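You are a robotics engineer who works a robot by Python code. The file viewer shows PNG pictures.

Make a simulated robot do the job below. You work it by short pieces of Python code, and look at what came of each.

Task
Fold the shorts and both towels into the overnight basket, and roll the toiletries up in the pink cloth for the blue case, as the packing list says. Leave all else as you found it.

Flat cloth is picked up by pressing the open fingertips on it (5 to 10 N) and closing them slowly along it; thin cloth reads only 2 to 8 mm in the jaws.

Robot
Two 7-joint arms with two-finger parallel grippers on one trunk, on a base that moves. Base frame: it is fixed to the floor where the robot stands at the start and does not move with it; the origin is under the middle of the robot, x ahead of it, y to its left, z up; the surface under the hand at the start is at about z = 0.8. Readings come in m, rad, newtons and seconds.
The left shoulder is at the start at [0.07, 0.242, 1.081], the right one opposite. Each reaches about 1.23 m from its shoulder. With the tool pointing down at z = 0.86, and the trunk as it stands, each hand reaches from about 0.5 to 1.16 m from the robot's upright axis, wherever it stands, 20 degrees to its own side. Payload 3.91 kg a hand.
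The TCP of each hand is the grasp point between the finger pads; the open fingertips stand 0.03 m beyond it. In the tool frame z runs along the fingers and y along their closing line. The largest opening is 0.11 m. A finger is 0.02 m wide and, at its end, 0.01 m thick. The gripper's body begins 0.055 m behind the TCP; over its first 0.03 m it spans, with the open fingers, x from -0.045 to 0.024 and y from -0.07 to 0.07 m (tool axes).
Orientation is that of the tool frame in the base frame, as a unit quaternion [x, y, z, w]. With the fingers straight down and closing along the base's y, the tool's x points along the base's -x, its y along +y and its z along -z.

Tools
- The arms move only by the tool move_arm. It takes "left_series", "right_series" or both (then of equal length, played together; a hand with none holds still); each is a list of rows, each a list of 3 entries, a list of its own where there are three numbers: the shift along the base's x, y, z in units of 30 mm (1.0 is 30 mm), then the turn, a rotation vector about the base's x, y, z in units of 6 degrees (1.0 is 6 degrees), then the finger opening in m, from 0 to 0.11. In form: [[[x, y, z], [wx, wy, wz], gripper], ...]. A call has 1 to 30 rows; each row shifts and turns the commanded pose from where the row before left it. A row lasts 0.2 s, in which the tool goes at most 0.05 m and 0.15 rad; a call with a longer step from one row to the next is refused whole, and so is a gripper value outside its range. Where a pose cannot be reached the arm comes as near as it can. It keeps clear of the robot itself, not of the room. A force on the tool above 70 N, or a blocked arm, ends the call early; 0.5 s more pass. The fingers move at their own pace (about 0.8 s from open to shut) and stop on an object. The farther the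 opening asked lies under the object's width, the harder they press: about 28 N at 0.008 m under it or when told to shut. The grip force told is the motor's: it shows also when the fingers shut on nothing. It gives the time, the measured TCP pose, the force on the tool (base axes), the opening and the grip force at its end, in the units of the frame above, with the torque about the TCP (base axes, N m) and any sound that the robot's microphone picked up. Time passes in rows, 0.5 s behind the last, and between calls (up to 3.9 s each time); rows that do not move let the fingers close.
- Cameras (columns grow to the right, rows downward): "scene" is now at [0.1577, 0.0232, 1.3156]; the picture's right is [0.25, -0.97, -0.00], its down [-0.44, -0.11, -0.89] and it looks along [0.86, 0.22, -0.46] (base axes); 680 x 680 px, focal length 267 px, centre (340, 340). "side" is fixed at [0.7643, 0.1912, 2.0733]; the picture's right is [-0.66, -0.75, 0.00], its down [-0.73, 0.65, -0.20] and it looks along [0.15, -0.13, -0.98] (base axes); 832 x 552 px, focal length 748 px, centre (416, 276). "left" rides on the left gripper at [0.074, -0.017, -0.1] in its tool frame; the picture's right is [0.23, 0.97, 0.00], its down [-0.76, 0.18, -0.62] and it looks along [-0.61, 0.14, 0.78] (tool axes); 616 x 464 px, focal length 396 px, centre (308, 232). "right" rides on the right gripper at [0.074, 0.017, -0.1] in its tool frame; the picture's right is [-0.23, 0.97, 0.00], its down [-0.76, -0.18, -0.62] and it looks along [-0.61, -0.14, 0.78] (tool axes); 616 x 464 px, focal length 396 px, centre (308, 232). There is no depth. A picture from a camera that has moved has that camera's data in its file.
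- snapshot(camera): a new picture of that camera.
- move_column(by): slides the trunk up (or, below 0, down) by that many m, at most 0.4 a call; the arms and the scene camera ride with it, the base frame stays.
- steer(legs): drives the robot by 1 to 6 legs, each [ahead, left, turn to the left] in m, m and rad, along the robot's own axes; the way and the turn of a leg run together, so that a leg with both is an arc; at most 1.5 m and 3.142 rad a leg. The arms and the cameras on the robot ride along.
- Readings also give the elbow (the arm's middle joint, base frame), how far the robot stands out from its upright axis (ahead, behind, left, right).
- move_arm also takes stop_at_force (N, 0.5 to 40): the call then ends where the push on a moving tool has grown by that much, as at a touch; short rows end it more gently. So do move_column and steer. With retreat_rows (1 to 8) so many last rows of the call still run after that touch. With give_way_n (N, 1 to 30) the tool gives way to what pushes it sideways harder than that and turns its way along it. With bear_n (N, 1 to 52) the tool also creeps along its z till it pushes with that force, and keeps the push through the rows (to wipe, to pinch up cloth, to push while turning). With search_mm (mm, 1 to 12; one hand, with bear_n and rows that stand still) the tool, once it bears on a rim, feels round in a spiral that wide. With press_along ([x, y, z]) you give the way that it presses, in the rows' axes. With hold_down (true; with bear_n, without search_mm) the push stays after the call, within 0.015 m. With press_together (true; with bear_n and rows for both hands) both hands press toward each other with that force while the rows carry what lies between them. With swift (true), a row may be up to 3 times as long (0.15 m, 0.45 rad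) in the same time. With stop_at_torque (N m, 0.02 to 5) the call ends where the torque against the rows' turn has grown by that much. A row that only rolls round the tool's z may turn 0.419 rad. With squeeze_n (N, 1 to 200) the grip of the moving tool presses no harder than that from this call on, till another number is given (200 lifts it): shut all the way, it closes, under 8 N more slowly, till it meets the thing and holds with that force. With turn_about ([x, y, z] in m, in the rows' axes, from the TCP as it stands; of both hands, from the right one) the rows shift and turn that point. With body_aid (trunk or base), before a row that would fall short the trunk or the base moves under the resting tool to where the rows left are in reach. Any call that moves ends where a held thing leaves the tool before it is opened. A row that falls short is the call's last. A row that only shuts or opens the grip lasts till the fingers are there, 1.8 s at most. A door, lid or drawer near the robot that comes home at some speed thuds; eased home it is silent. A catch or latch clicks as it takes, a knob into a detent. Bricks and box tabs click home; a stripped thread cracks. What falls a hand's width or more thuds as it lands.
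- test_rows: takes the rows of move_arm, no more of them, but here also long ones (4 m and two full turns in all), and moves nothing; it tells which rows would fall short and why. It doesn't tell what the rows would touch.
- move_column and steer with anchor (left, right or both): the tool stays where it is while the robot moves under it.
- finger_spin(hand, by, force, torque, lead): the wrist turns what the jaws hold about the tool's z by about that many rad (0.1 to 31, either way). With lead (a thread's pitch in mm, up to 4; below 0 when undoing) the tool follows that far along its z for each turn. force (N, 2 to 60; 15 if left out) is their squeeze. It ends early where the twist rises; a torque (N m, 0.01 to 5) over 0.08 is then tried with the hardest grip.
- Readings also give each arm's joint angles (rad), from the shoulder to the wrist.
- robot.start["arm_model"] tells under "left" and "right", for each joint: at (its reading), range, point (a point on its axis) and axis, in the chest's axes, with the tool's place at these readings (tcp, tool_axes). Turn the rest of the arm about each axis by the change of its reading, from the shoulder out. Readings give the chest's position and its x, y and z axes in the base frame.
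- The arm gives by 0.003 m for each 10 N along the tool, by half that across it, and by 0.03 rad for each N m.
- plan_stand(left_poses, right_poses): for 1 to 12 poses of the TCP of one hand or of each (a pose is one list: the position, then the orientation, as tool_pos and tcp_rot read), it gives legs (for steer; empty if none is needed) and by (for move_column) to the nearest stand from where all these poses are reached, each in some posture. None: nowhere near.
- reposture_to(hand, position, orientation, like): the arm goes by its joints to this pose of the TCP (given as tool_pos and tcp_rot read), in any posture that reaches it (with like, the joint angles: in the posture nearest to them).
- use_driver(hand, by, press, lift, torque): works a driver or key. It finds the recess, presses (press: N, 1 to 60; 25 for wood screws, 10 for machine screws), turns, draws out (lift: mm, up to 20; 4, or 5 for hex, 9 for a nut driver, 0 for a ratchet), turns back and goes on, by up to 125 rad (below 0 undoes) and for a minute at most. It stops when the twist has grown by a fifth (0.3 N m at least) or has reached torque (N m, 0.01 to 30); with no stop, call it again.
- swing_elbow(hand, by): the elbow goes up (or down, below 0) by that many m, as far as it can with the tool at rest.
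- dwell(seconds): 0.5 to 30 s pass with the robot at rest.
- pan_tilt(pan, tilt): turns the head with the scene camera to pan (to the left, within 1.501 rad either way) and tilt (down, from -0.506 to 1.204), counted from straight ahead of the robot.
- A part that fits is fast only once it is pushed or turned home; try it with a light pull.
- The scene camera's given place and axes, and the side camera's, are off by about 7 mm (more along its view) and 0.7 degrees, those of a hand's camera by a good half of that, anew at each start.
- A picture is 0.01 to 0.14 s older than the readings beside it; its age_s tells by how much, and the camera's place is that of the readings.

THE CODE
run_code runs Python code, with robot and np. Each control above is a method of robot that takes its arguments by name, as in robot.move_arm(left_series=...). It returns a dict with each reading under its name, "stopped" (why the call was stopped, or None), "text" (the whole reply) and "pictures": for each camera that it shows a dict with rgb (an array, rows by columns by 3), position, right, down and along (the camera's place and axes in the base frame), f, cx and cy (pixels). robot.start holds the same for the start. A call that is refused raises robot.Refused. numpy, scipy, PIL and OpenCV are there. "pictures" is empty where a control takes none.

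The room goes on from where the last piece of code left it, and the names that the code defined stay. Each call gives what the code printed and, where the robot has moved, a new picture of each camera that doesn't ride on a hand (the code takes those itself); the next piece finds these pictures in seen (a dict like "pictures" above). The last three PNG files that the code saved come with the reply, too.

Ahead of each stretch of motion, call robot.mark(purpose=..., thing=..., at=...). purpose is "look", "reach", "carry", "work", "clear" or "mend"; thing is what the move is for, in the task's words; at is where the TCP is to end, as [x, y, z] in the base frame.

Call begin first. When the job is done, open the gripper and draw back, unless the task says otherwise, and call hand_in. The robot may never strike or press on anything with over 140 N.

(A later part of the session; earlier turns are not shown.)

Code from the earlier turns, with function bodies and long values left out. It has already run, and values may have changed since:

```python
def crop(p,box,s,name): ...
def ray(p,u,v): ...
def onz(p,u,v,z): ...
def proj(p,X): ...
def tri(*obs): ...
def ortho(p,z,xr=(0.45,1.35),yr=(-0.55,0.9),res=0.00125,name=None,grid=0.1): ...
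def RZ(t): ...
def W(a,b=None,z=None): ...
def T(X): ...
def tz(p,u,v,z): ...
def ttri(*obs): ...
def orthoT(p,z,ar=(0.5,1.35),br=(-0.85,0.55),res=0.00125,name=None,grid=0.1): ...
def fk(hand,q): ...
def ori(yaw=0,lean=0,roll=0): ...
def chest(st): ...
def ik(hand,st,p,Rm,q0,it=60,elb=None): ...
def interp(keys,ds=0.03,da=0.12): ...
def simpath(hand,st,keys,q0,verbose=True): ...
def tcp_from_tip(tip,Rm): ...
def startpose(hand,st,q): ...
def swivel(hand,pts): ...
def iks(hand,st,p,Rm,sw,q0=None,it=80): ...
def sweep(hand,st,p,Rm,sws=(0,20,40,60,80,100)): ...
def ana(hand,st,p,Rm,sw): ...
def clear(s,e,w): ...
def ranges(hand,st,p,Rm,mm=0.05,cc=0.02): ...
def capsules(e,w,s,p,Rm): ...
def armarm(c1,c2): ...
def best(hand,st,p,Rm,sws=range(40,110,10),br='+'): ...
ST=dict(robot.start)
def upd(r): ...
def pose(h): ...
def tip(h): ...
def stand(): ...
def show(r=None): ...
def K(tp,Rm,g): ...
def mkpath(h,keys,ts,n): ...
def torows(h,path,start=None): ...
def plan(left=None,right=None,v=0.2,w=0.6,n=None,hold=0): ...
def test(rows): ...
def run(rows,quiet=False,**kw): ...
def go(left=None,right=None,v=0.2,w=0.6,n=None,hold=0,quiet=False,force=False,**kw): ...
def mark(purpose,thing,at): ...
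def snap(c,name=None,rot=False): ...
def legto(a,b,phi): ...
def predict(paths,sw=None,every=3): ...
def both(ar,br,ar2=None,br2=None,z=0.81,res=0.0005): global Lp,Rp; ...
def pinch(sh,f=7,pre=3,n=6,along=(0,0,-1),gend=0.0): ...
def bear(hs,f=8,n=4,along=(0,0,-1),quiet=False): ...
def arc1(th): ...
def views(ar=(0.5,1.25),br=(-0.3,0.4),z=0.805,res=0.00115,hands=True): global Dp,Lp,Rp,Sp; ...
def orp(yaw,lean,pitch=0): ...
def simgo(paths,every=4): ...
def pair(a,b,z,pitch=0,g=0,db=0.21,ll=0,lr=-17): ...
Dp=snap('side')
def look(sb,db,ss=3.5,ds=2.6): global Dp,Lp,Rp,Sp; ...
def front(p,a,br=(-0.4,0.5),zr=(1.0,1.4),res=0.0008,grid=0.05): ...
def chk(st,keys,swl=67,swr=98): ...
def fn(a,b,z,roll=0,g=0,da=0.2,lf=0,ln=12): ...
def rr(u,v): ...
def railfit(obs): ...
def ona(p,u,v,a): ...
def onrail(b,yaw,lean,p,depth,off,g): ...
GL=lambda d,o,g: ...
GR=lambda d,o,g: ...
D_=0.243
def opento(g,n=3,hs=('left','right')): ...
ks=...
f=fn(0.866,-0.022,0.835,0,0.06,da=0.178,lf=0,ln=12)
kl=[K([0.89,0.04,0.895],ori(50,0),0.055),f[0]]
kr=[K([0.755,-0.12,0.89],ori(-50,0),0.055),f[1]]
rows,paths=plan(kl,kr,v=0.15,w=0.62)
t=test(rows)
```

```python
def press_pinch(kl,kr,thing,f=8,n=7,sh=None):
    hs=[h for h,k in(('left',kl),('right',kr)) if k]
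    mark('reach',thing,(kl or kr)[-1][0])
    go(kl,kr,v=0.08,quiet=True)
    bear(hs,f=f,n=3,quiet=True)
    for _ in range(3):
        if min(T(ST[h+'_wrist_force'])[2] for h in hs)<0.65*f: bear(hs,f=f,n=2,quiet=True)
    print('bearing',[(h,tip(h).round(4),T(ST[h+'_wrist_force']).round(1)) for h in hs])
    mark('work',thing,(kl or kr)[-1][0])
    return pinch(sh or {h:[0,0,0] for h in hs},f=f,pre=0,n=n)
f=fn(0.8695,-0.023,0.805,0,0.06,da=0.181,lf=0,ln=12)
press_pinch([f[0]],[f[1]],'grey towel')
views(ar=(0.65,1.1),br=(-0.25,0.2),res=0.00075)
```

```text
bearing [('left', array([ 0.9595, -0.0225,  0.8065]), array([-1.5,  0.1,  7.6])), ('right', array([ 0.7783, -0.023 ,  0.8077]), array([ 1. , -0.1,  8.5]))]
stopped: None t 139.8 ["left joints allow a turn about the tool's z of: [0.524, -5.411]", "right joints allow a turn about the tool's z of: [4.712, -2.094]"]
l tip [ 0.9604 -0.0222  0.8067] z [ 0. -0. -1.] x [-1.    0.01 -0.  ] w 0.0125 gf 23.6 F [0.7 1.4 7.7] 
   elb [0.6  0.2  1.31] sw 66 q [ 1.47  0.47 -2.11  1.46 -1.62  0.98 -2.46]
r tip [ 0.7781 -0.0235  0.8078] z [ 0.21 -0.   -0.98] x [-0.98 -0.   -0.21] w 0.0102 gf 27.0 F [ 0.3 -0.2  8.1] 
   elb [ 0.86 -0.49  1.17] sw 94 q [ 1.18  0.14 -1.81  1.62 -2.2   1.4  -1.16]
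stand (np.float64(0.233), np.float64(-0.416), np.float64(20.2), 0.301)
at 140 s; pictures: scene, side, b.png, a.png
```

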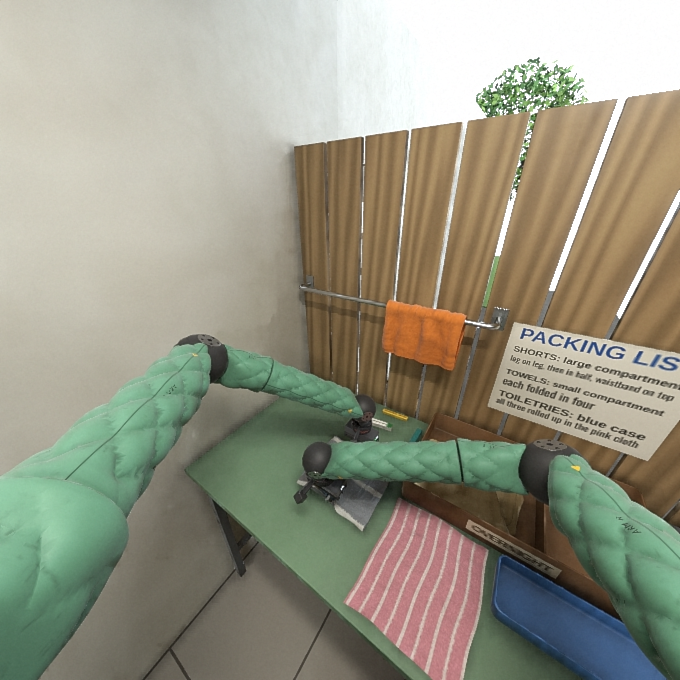

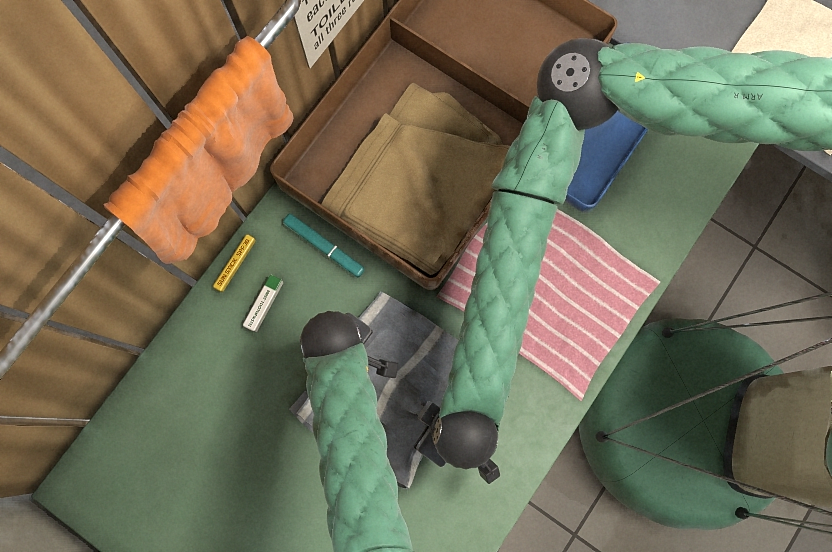

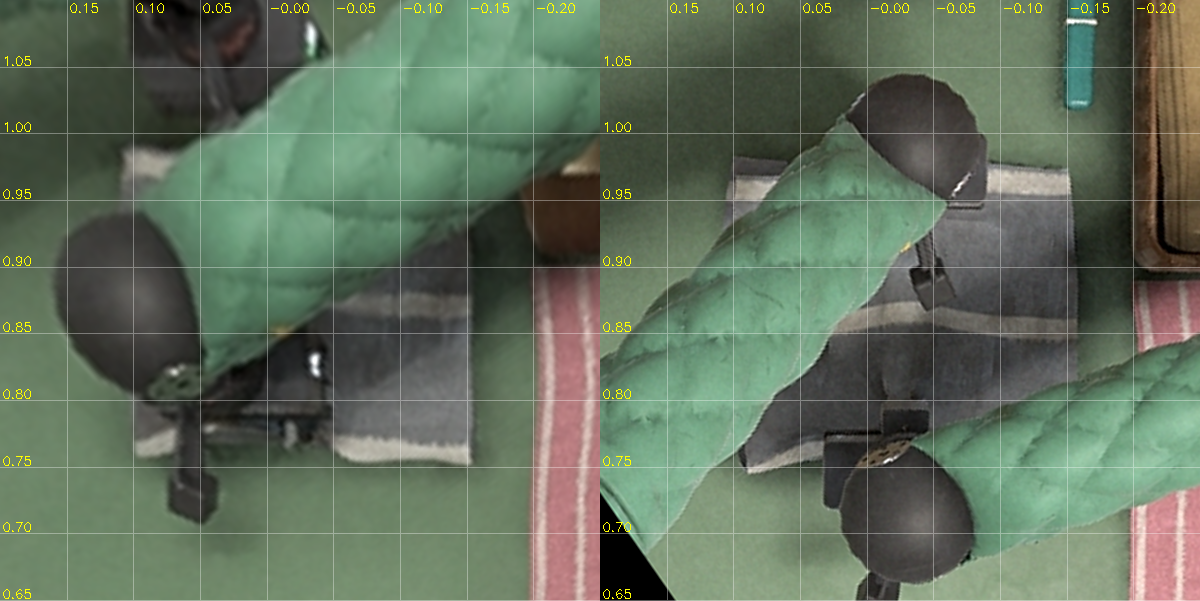

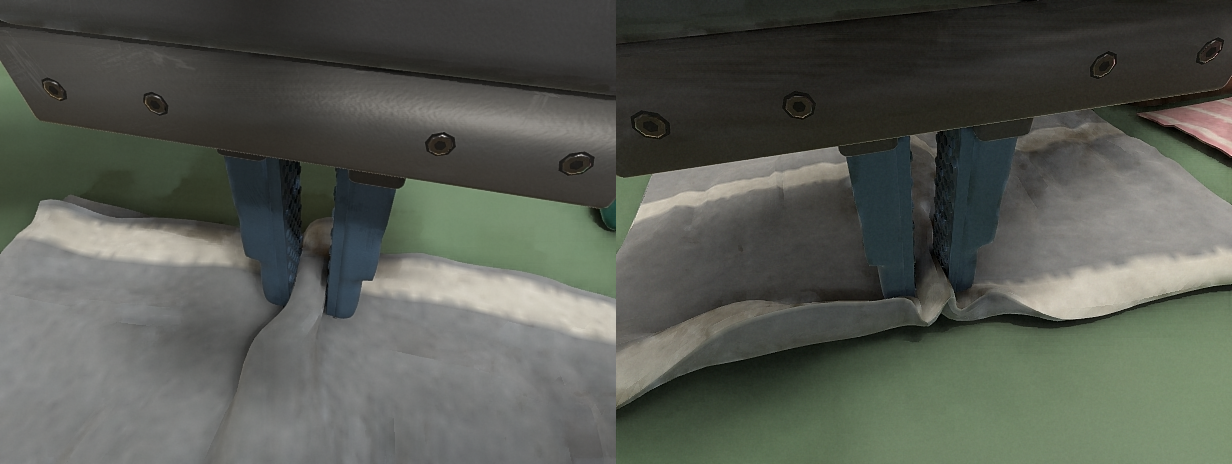

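```python
DA=0.184
ks=[fn(0.8695,-0.023,0.9,0,0,DA),fn(0.875,-0.04,0.99,0,0,DA),fn(0.885,-0.1,1.055,0,0,DA)]
mark('carry','grey towel',[0.977,-0.1,1.085])
go([k[0] for k in ks],[k[1] for k in ks],v=0.14)
Sp=snap('scene');crop(Sp,(270,330,470,550),4,'a.png')
if min(ST['left_gripper_width'],ST['right_gripper_width'])>0.004:
    mark('carry','grey towel',[1.03,-0.54,1.085])
    show(robot.steer(legs=[legto(0.24,-0.42,-12)]))
    Sp=snap('scene');crop(Sp,(280,330,520,560),4,'b.png')
```

```text
stopped: None t 142.3 ["left joints allow a turn about the tool's z of: [0.524, -5.585]", "right joints allow a turn about the tool's z of: [4.363, -1.92]"]
l tip [ 0.9763 -0.1006  1.0519] z [-0.    0.01 -1.  ] x [-1. -0.  0.] w 0.0118 gf 22.2 F [0.  0.2 0. ] 
   elb [0.61 0.2  1.45] sw 70 q [ 1.74  0.46 -2.    1.66 -1.45  1.22 -2.34]
r tip [ 0.7937 -0.1004  1.0535] z [ 0.21  0.01 -0.98] x [-0.98 -0.   -0.21] w 0.0099 gf 26.3 F [ 0.3  0.5 -0.5] 
   elb [ 0.91 -0.57  1.3 ] sw 93 q [ 1.42  0.32 -1.62  1.98 -1.94  1.62 -1.14]
stand (np.float64(0.233), np.float64(-0.416), np.float64(20.2), 0.299)
stopped: None t 144.7 []
l tip [ 1.0381 -0.554   1.052 ] z [ 0.  0. -1.] x [-0.84  0.54  0.  ] w 0.0117 gf 21.4 F [0.3 0.2 0. ] 
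   elb [ 0.89 -0.1   1.45] sw 70 q [ 1.74  0.46 -1.99  1.66 -1.45  1.22 -2.34]
r tip [ 0.884  -0.4552  1.0528] z [ 0.18 -0.11 -0.98] x [-0.83  0.53 -0.21] w 0.0099 gf 26.0 F [ 0.9  0.1 -0.2] 
   elb [ 0.73 -0.92  1.3 ] sw 93 q [ 1.42  0.32 -1.62  1.98 -1.94  1.62 -1.13]
stand (np.float64(0.238), np.float64(-0.422), np.float64(-12.8), 0.3)
at 145 s; pictures: scene, side, a.png, b.png
```

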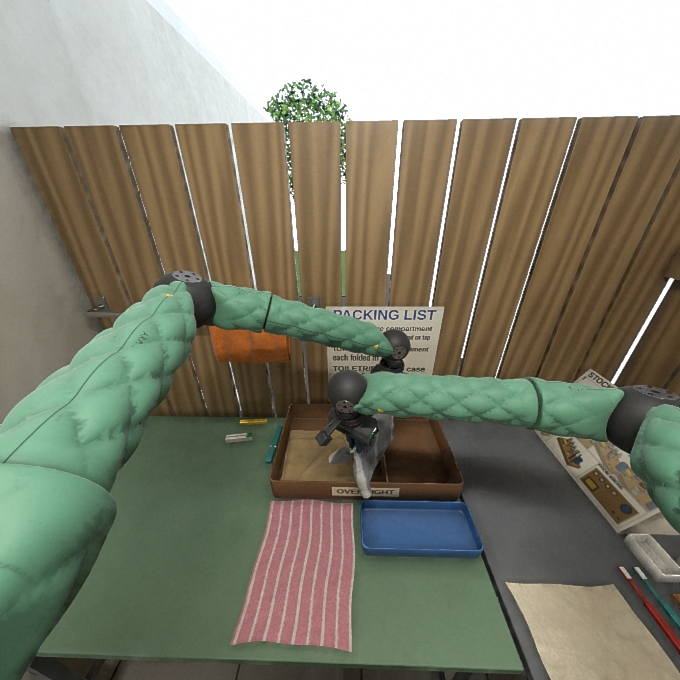

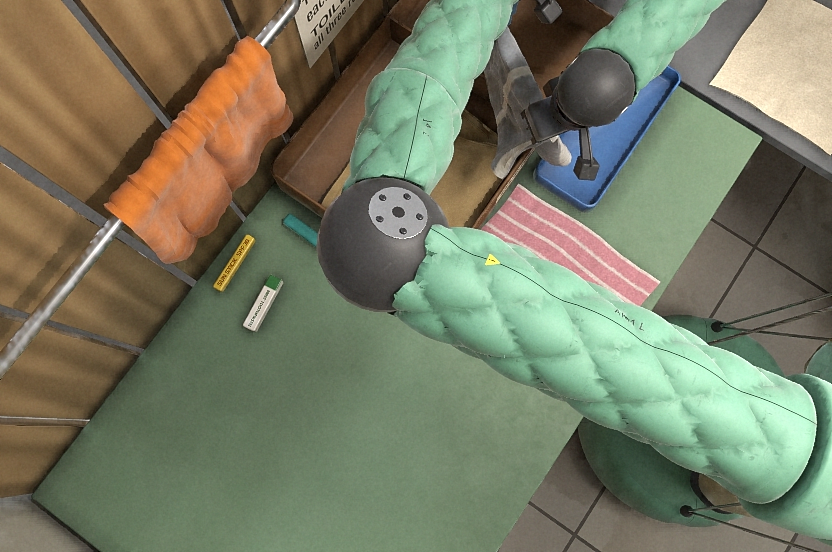

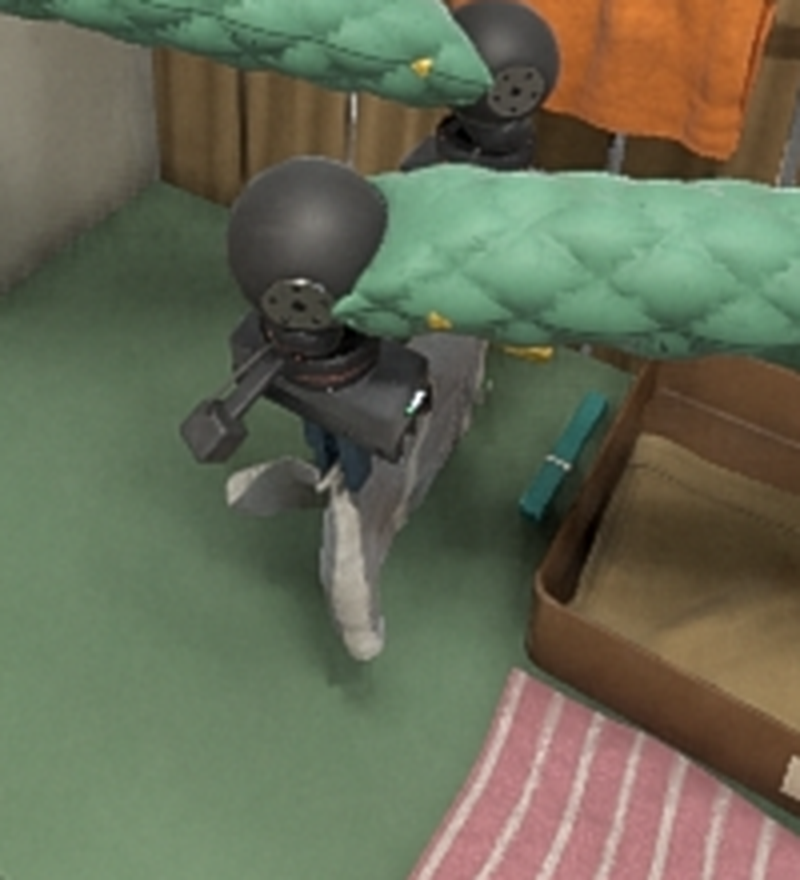

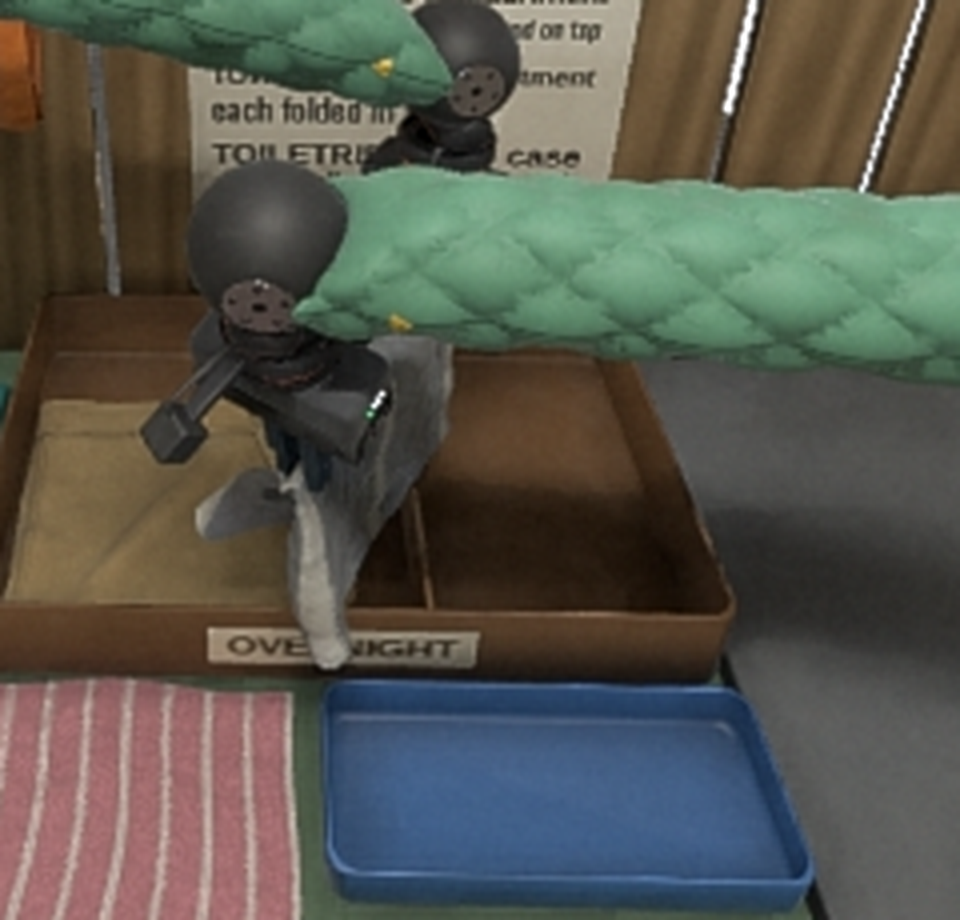

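```python
look((300,380,440,520),(440,0,640,200),6,4.5)
print('left corner',ttri((Sp,330,460),(Dp,500,174)),'right corner',ttri((Sp,363,497),(Dp,565,161)))
```

```text
left corner (array([ 0.9045, -0.386 ,  0.9803]), [[-1.0, 0.7], [0.1, -2.1]]) right corner (array([ 0.8341, -0.4778,  0.9339]), [[-0.1, 0.1], [0.0, -0.1]])
at 148 s; pictures: b.png, c.png, a.png
```

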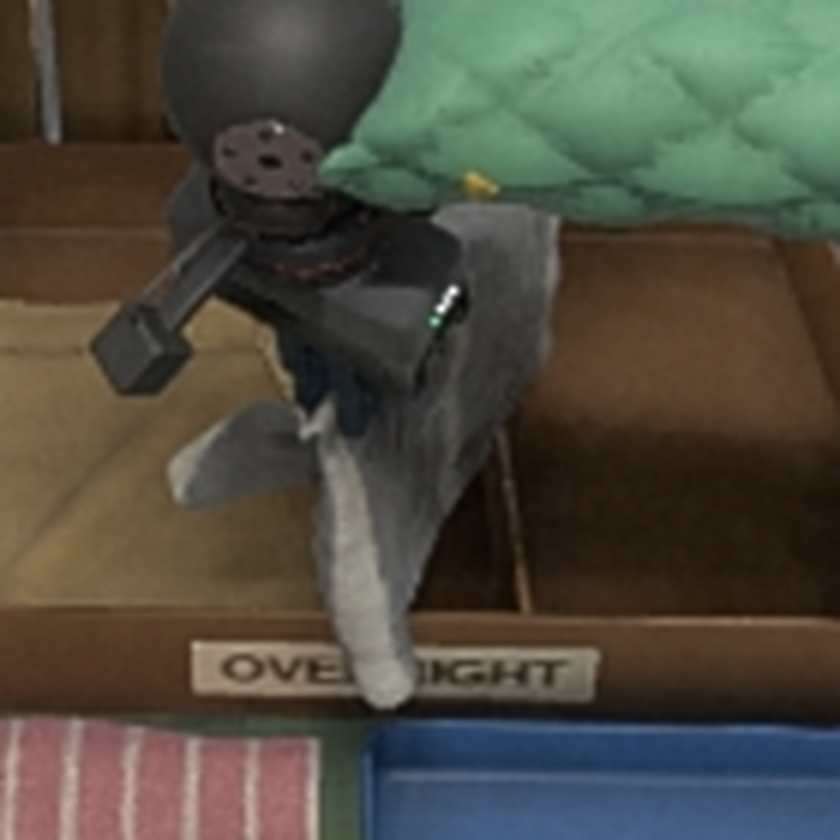

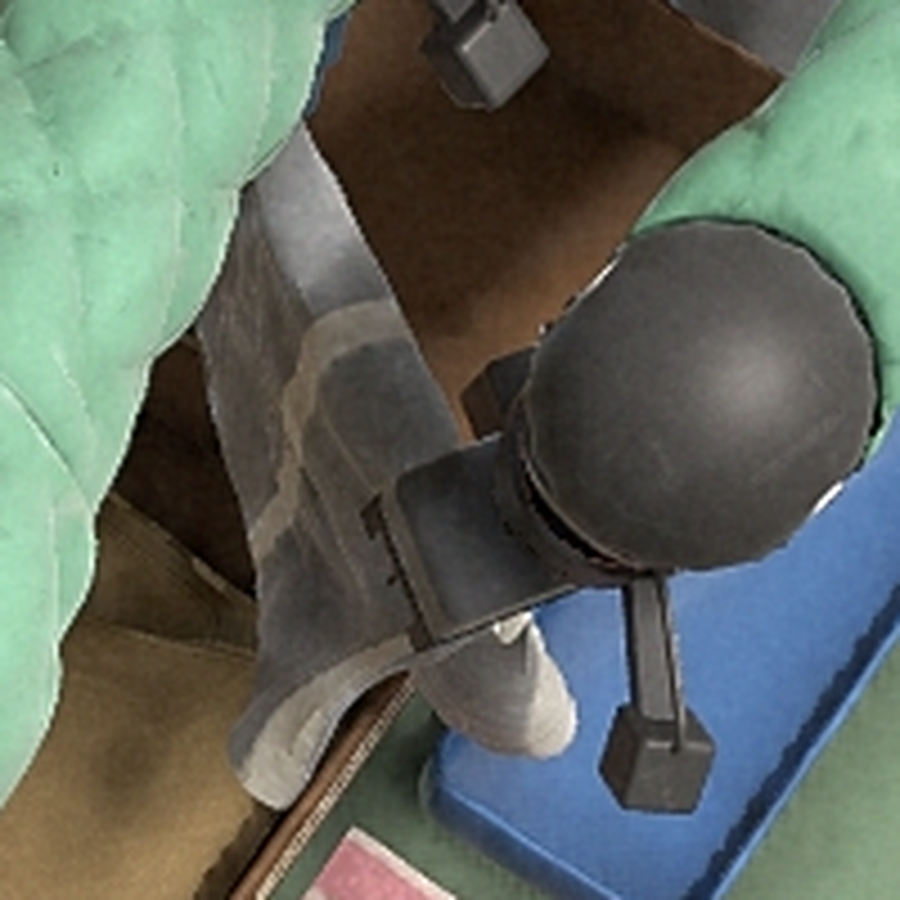

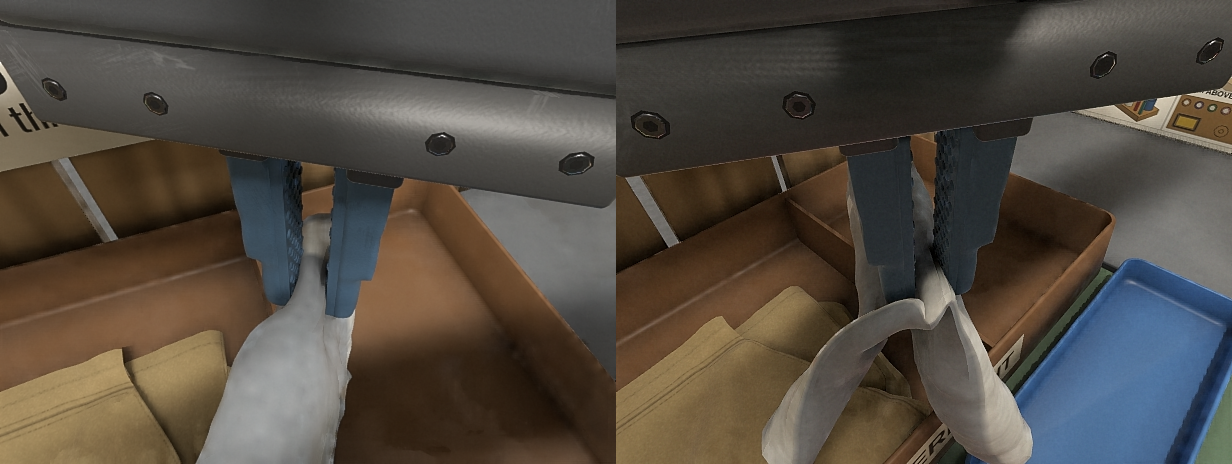

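```python
AC=1.062
def fn2(a,b,z,yaw,da=DA,g=0):
    l,r_=fn(0,0,z,0,g,da);Rz=RZ(np.radians(yaw));c=np.array([a,b,0])
    return (Rz@l[0]+c,Rz@l[1],g),(Rz@r_[0]+c,Rz@r_[1],g)
ks=[fn2(1.015,-0.492,1.05,-16),fn(AC,-0.485,1.02,0,0,DA),fn(AC,-0.495,0.974,0,0,DA),fn(AC,-0.56,0.945,-5,0,DA),fn(AC,-0.63,0.897,-8,0,DA),fn(AC,-0.675,0.858,-8,0,DA),fn(AC,-0.711,0.83,-5,0,DA)]
rows,paths=plan([k[0] for k in ks],[k[1] for k in ks],v=0.1,w=0.4);t=test(rows);print(len(rows['left']),t);predict(paths,every=4)
mark('carry','grey towel',[1.154,-0.713,0.86])
if t=='every row is in reach':run(rows)
look((330,370,520,520),(400,0,640,160),5,4.5)
```

```text
23 every row is in reach
 0 | l m0.57 e[ 0.89 -0.1   1.44] c0.40 | r m0.42 e[ 0.73 -0.92  1.3 ] c0.39 aa 0.04
 4 | l m0.57 e[ 0.89 -0.09  1.43] c0.39 | r m0.49 e[ 0.73 -0.93  1.3 ] c0.39 aa 0.04
 8 | l m0.57 e[ 0.9 -0.1  1.4] c0.34 | r m0.61 e[ 0.72 -0.94  1.27] c0.34 aa 0.04
12 | l m0.57 e[ 0.91 -0.19  1.36] c0.29 | r m0.72 e[ 0.67 -1.    1.24] c0.28 aa 0.04
16 | l m0.54 e[ 0.9  -0.28  1.31] c0.24 | r m0.76 e[ 0.62 -1.04  1.21] c0.23 aa 0.04
20 | l m0.40 e[ 0.87 -0.36  1.27] c0.19 | r m0.76 e[ 0.59 -1.06  1.19] c0.18 aa 0.04
22 | l m0.36 e[ 0.86 -0.38  1.25] c0.17 | r m0.74 e[ 0.58 -1.06  1.18] c0.17 aa 0.04
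stopped: None t 153.4 ["left joints allow a turn about the tool's z of: [0.698, -5.236]", "right joints allow a turn about the tool's z of: [5.934, -0.873]"]
l tip [ 1.1534 -0.7121  0.8296] z [ 0.    0.09 -1.  ] x [-1. -0. -0.] w 0.0118 gf 22.0 F [ 0.2 -0.   0.7] 
   elb [ 0.86 -0.36  1.27] sw 69 q [ 1.39 -0.03 -2.02  0.75 -1.43  1.2  -2.11]
r tip [ 0.9699 -0.712   0.8298] z [ 0.21  0.09 -0.97] x [-0.98  0.02 -0.21] w 0.0082 gf 21.2 F [0.4 0.4 0.6] 
   elb [ 0.59 -1.07  1.23] sw 86 q [ 1.23  0.68 -1.74  1.72 -2.04  1.04 -2.19]
stand (np.float64(0.238), np.float64(-0.422), np.float64(-12.6), 0.299)
at 153 s; pictures: scene, side, b.png, c.png, a.png
```

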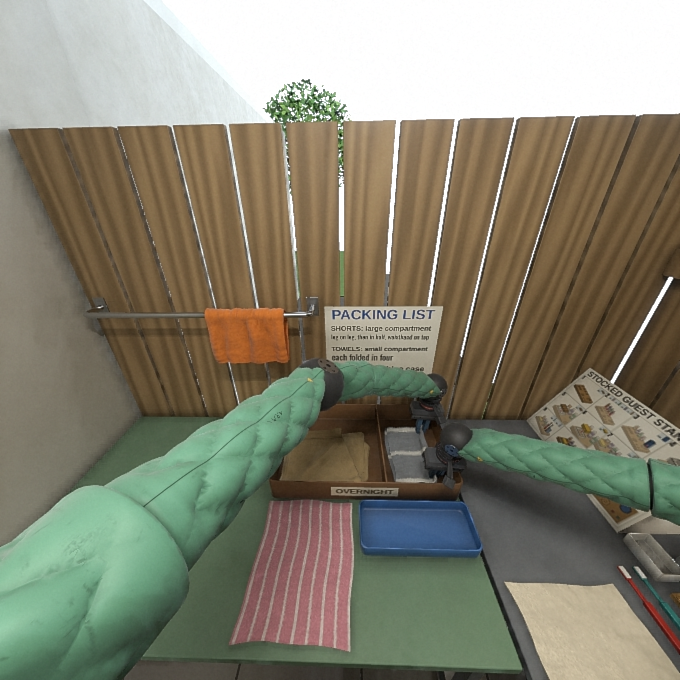

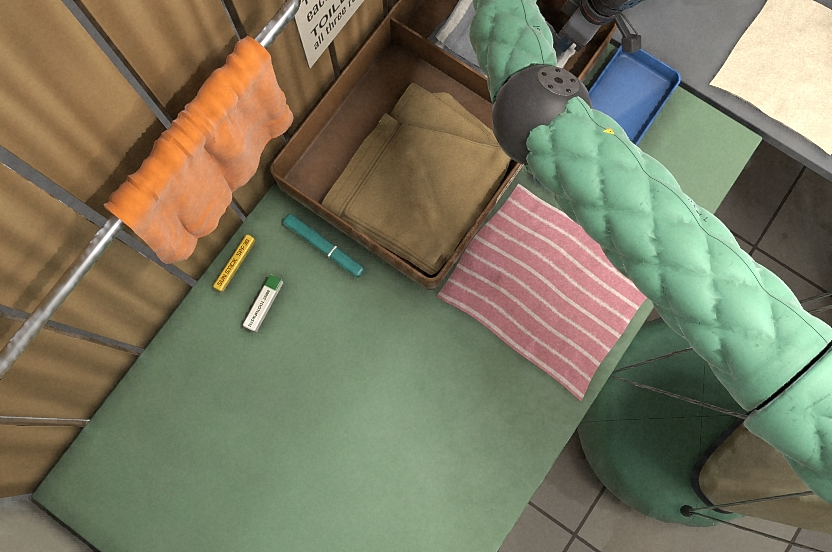

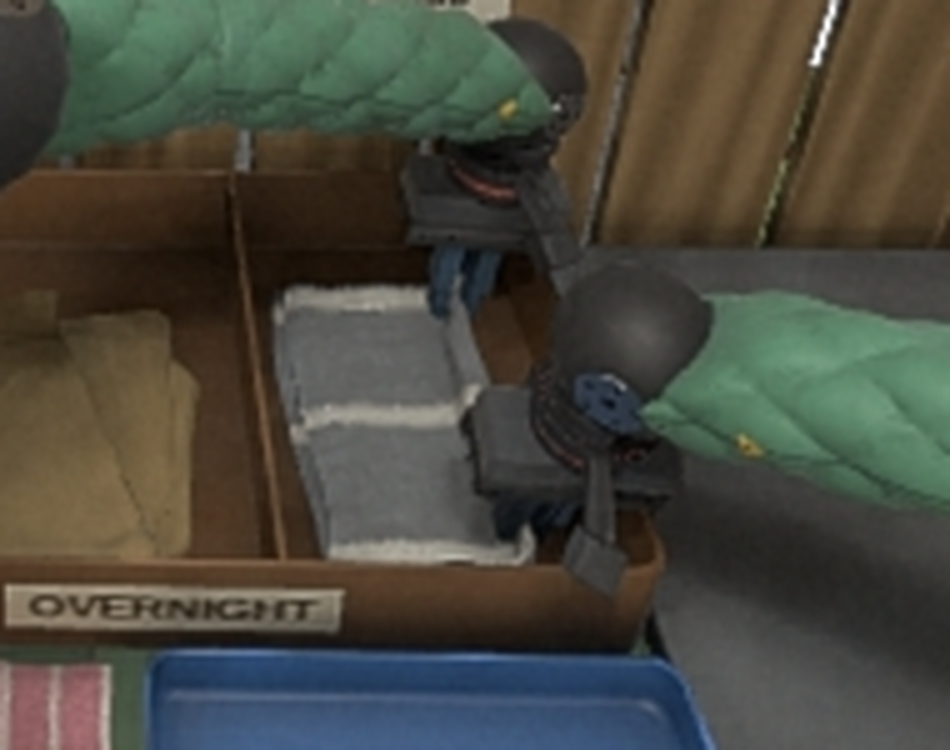

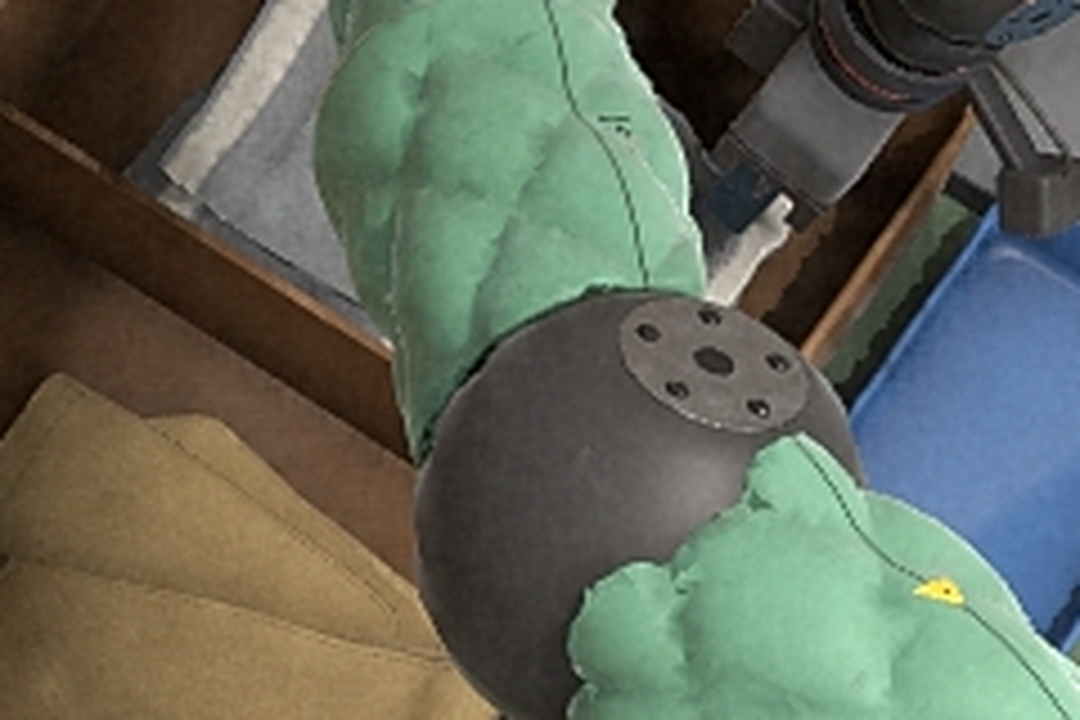

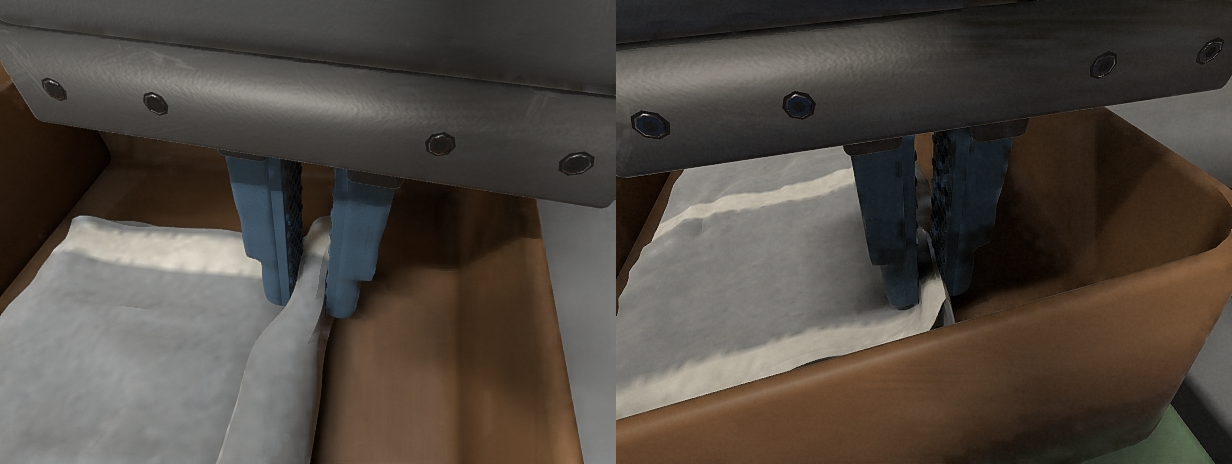

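```python
mark('clear','grey towel',[1.07,-0.69,1.03])
opento(0.03,2)
ks=[fn(AC,-0.719,0.836,-3,0.03,DA),fn(AC,-0.722,0.87,0,0.03,DA),fn(1.04,-0.71,0.95,0,0.04,DA),fn(0.98,-0.69,1.01,0,0.05,0.2)]
go([k[0] for k in ks],[k[1] for k in ks],v=0.13)
look((330,370,520,520),(400,0,640,160),5,4.5)
mark('reach','orange towel',[1.08,-0.27,1.04])
show(robot.steer(legs=[legto(0.235,-0.42,15)]))
```

```text
stopped: None t 157.2 ["left joints allow a turn about the tool's z of: [1.047, -5.061]", "right joints allow a turn about the tool's z of: [5.411, -1.047]"]
l tip [ 1.0788 -0.6879  1.0115] z [-0. -0. -1.] x [-1.  0.  0.] w 0.0498 gf 0.1 F [ 0.4 -0.1  0.4] 
   elb [ 0.9  -0.24  1.41] sw 69 q [ 1.65  0.21 -1.98  1.32 -1.4   1.21 -1.85]
r tip [ 0.8788 -0.6895  1.01  ] z [ 0.21 -0.   -0.98] x [-0.98 -0.   -0.21] w 0.0501 gf 0.0 F [ 0.3  0.4 -0.1] 
   elb [ 0.57 -1.11  1.31] sw 88 q [ 1.42  0.79 -1.7   2.1  -1.99  1.34 -1.99]
stand (np.float64(0.238), np.float64(-0.422), np.float64(-12.6), 0.3)
stopped: None t 159.5 []
l tip [ 1.1045 -0.2717  1.0109] z [-0. -0. -1.] x [-0.89 -0.46  0.  ] w 0.0498 gf 0.1 F [0.2 0.3 0.5] 
   elb [0.74 0.04 1.41] sw 69 q [ 1.65  0.21 -1.98  1.32 -1.4   1.21 -1.86]
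r tip [ 0.9277 -0.3644  1.0102] z [ 0.18  0.09 -0.98] x [-0.87 -0.45 -0.21] w 0.0501 gf 0.0 F [-0.   0.7 -0.1] 
   elb [ 0.85 -0.88  1.31] sw 88 q [ 1.42  0.78 -1.7   2.09 -1.99  1.34 -1.99]
stand (np.float64(0.233), np.float64(-0.418), np.float64(14.7), 0.3)
at 159 s; pictures: scene, side, b.png, c.png, a.png
```

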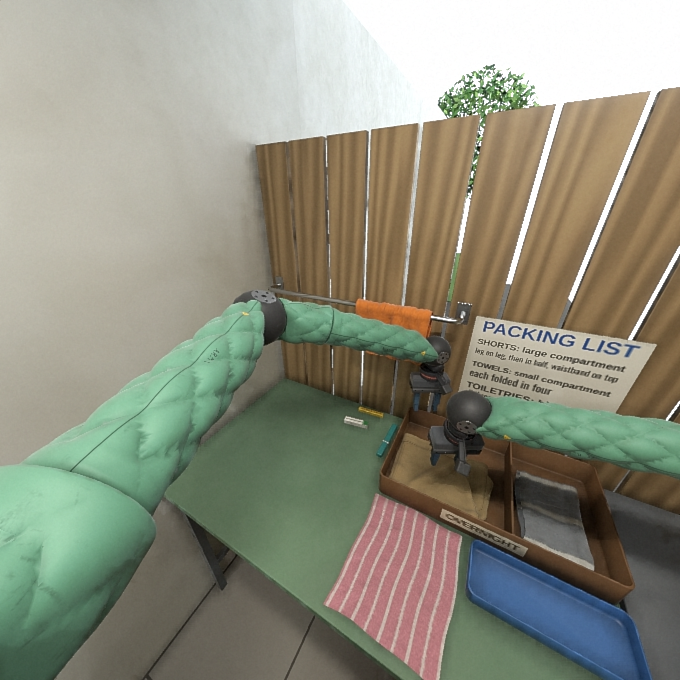

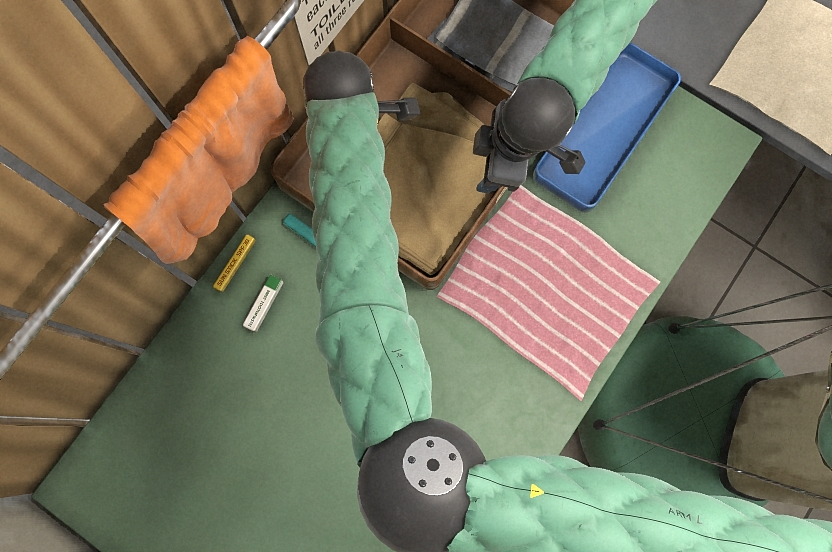

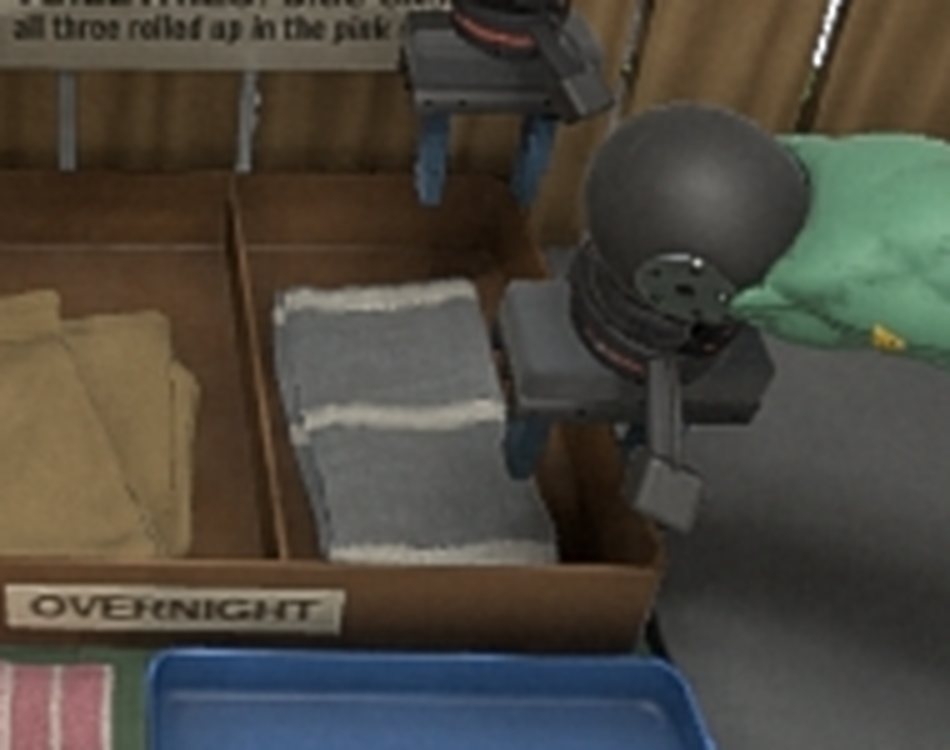

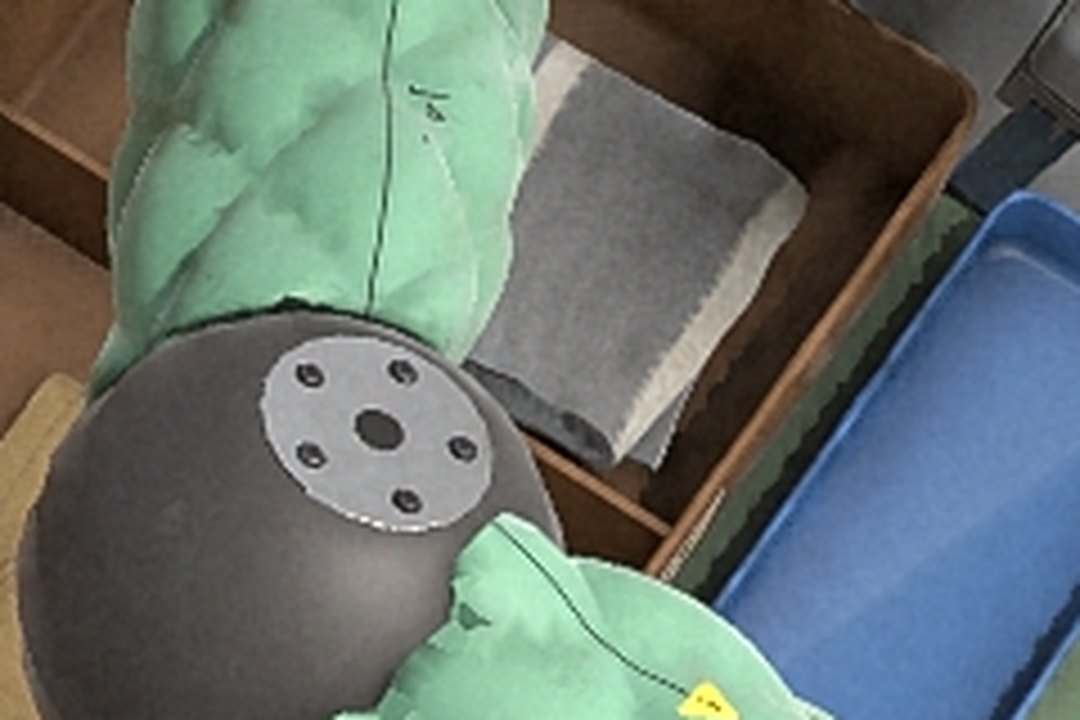

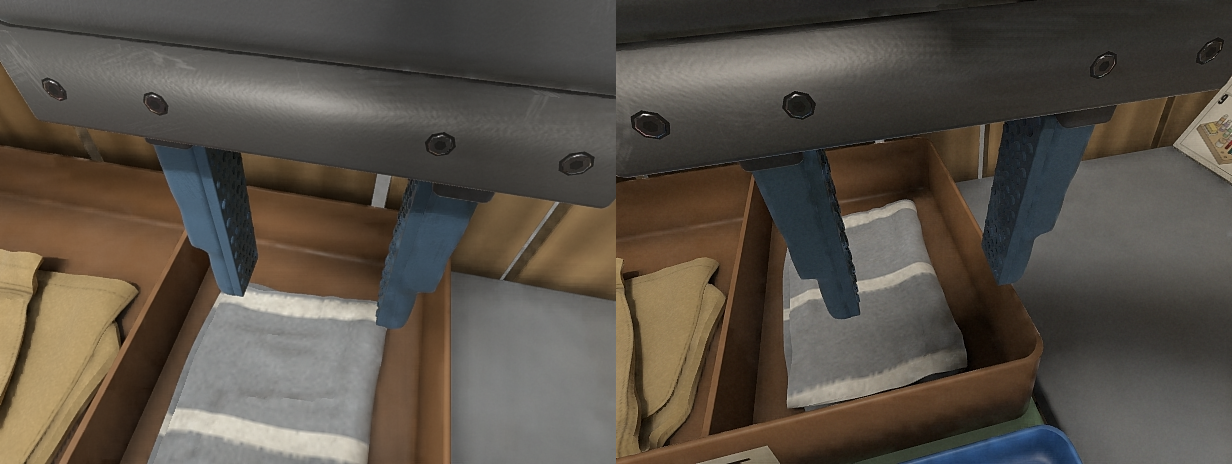

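```python
RC=np.array([1.184,0,1.2995])
OL=lambda d,o,g:onrail(-0.014,90,-6,20,d,o,g)
OR=lambda d,o,g:onrail(-0.208,-90,-16,20,d,o,g)
kl=[K([1.04,-0.16,1.08],orp(50,0,8),0.055),K([1.03,-0.04,1.27],orp(80,-4,16),0.06),K([1.09,-0.014,1.372],orp(90,-6,20),0.06),OL(-0.07,0,0.06)]
kr=[K([0.94,-0.37,1.09],orp(-5,0,10),0.055),K([1.0,-0.28,1.27],orp(-55,-10,16),0.06),K([1.08,-0.215,1.372],orp(-85,-16,20),0.06),OR(-0.07,0,0.06)]
rows,paths=plan(kl,kr,v=0.2,w=0.62);t=test(rows);print(len(rows['left']),t);predict(paths,every=3)
mark('reach','orange towel',OL(-0.07,0,0)[0])
if t=='every row is in reach':run(rows)
look((310,240,510,400),(60,0,360,300),4.5,3)
```

```text
19 every row is in reach
 0 | l m0.58 e[0.74 0.06 1.41] c0.33 | r m0.44 e[ 0.85 -0.88  1.32] c0.36 aa 0.06
 3 | l m0.57 e[0.69 0.13 1.44] c0.25 | r m0.44 e[ 0.85 -0.87  1.34] c0.40 aa 0.06
 6 | l m0.56 e[0.64 0.19 1.48] c0.19 | r m0.47 e[ 0.86 -0.87  1.38] c0.47 aa 0.09
 9 | l m0.54 e[0.58 0.23 1.54] c0.16 | r m0.54 e[ 0.87 -0.83  1.43] c0.50 aa 0.11
12 | l m0.53 e[0.54 0.24 1.58] c0.15 | r m0.57 e[ 0.88 -0.79  1.47] c0.51 aa 0.07
15 | l m0.55 e[0.56 0.22 1.6 ] c0.17 | r m0.64 e[ 0.88 -0.75  1.5 ] c0.51 aa 0.05
18 | l m0.58 e[0.61 0.18 1.58] c0.21 | r m0.69 e[ 0.89 -0.72  1.49] c0.51 aa 0.04
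18 | l m0.58 e[0.61 0.18 1.58] c0.21 | r m0.69 e[ 0.89 -0.72  1.49] c0.51 aa 0.04
stopped: None t 164.4 ["left joints allow a turn about the tool's z of: [1.745, -4.363]", "right joints allow a turn about the tool's z of: [3.491, -2.618]"]
l tip [ 1.1624 -0.0132  1.3632] z [ 0.34 -0.11 -0.93] x [-0.04 -0.99  0.1 ] w 0.0589 gf 0.1 F [0.2 2.2 0.6] 
   elb [0.61 0.19 1.56] sw 75 q [ 1.98  0.56 -1.86  1.32 -1.29  1.22 -1.12]
r tip [ 1.1626 -0.2073  1.3636] z [ 0.33  0.28 -0.9 ] x [-0.09  0.96  0.26] w 0.059 gf 0.1 F [0.6 0.5 0.2] 
   elb [ 0.9  -0.72  1.43] sw 100 q [ 1.65  0.48 -1.32  1.48 -1.77  1.48 -0.37]
stand (np.float64(0.233), np.float64(-0.418), np.float64(14.7), 0.299)
at 164 s; pictures: scene, side, b.png, c.png, a.png
```

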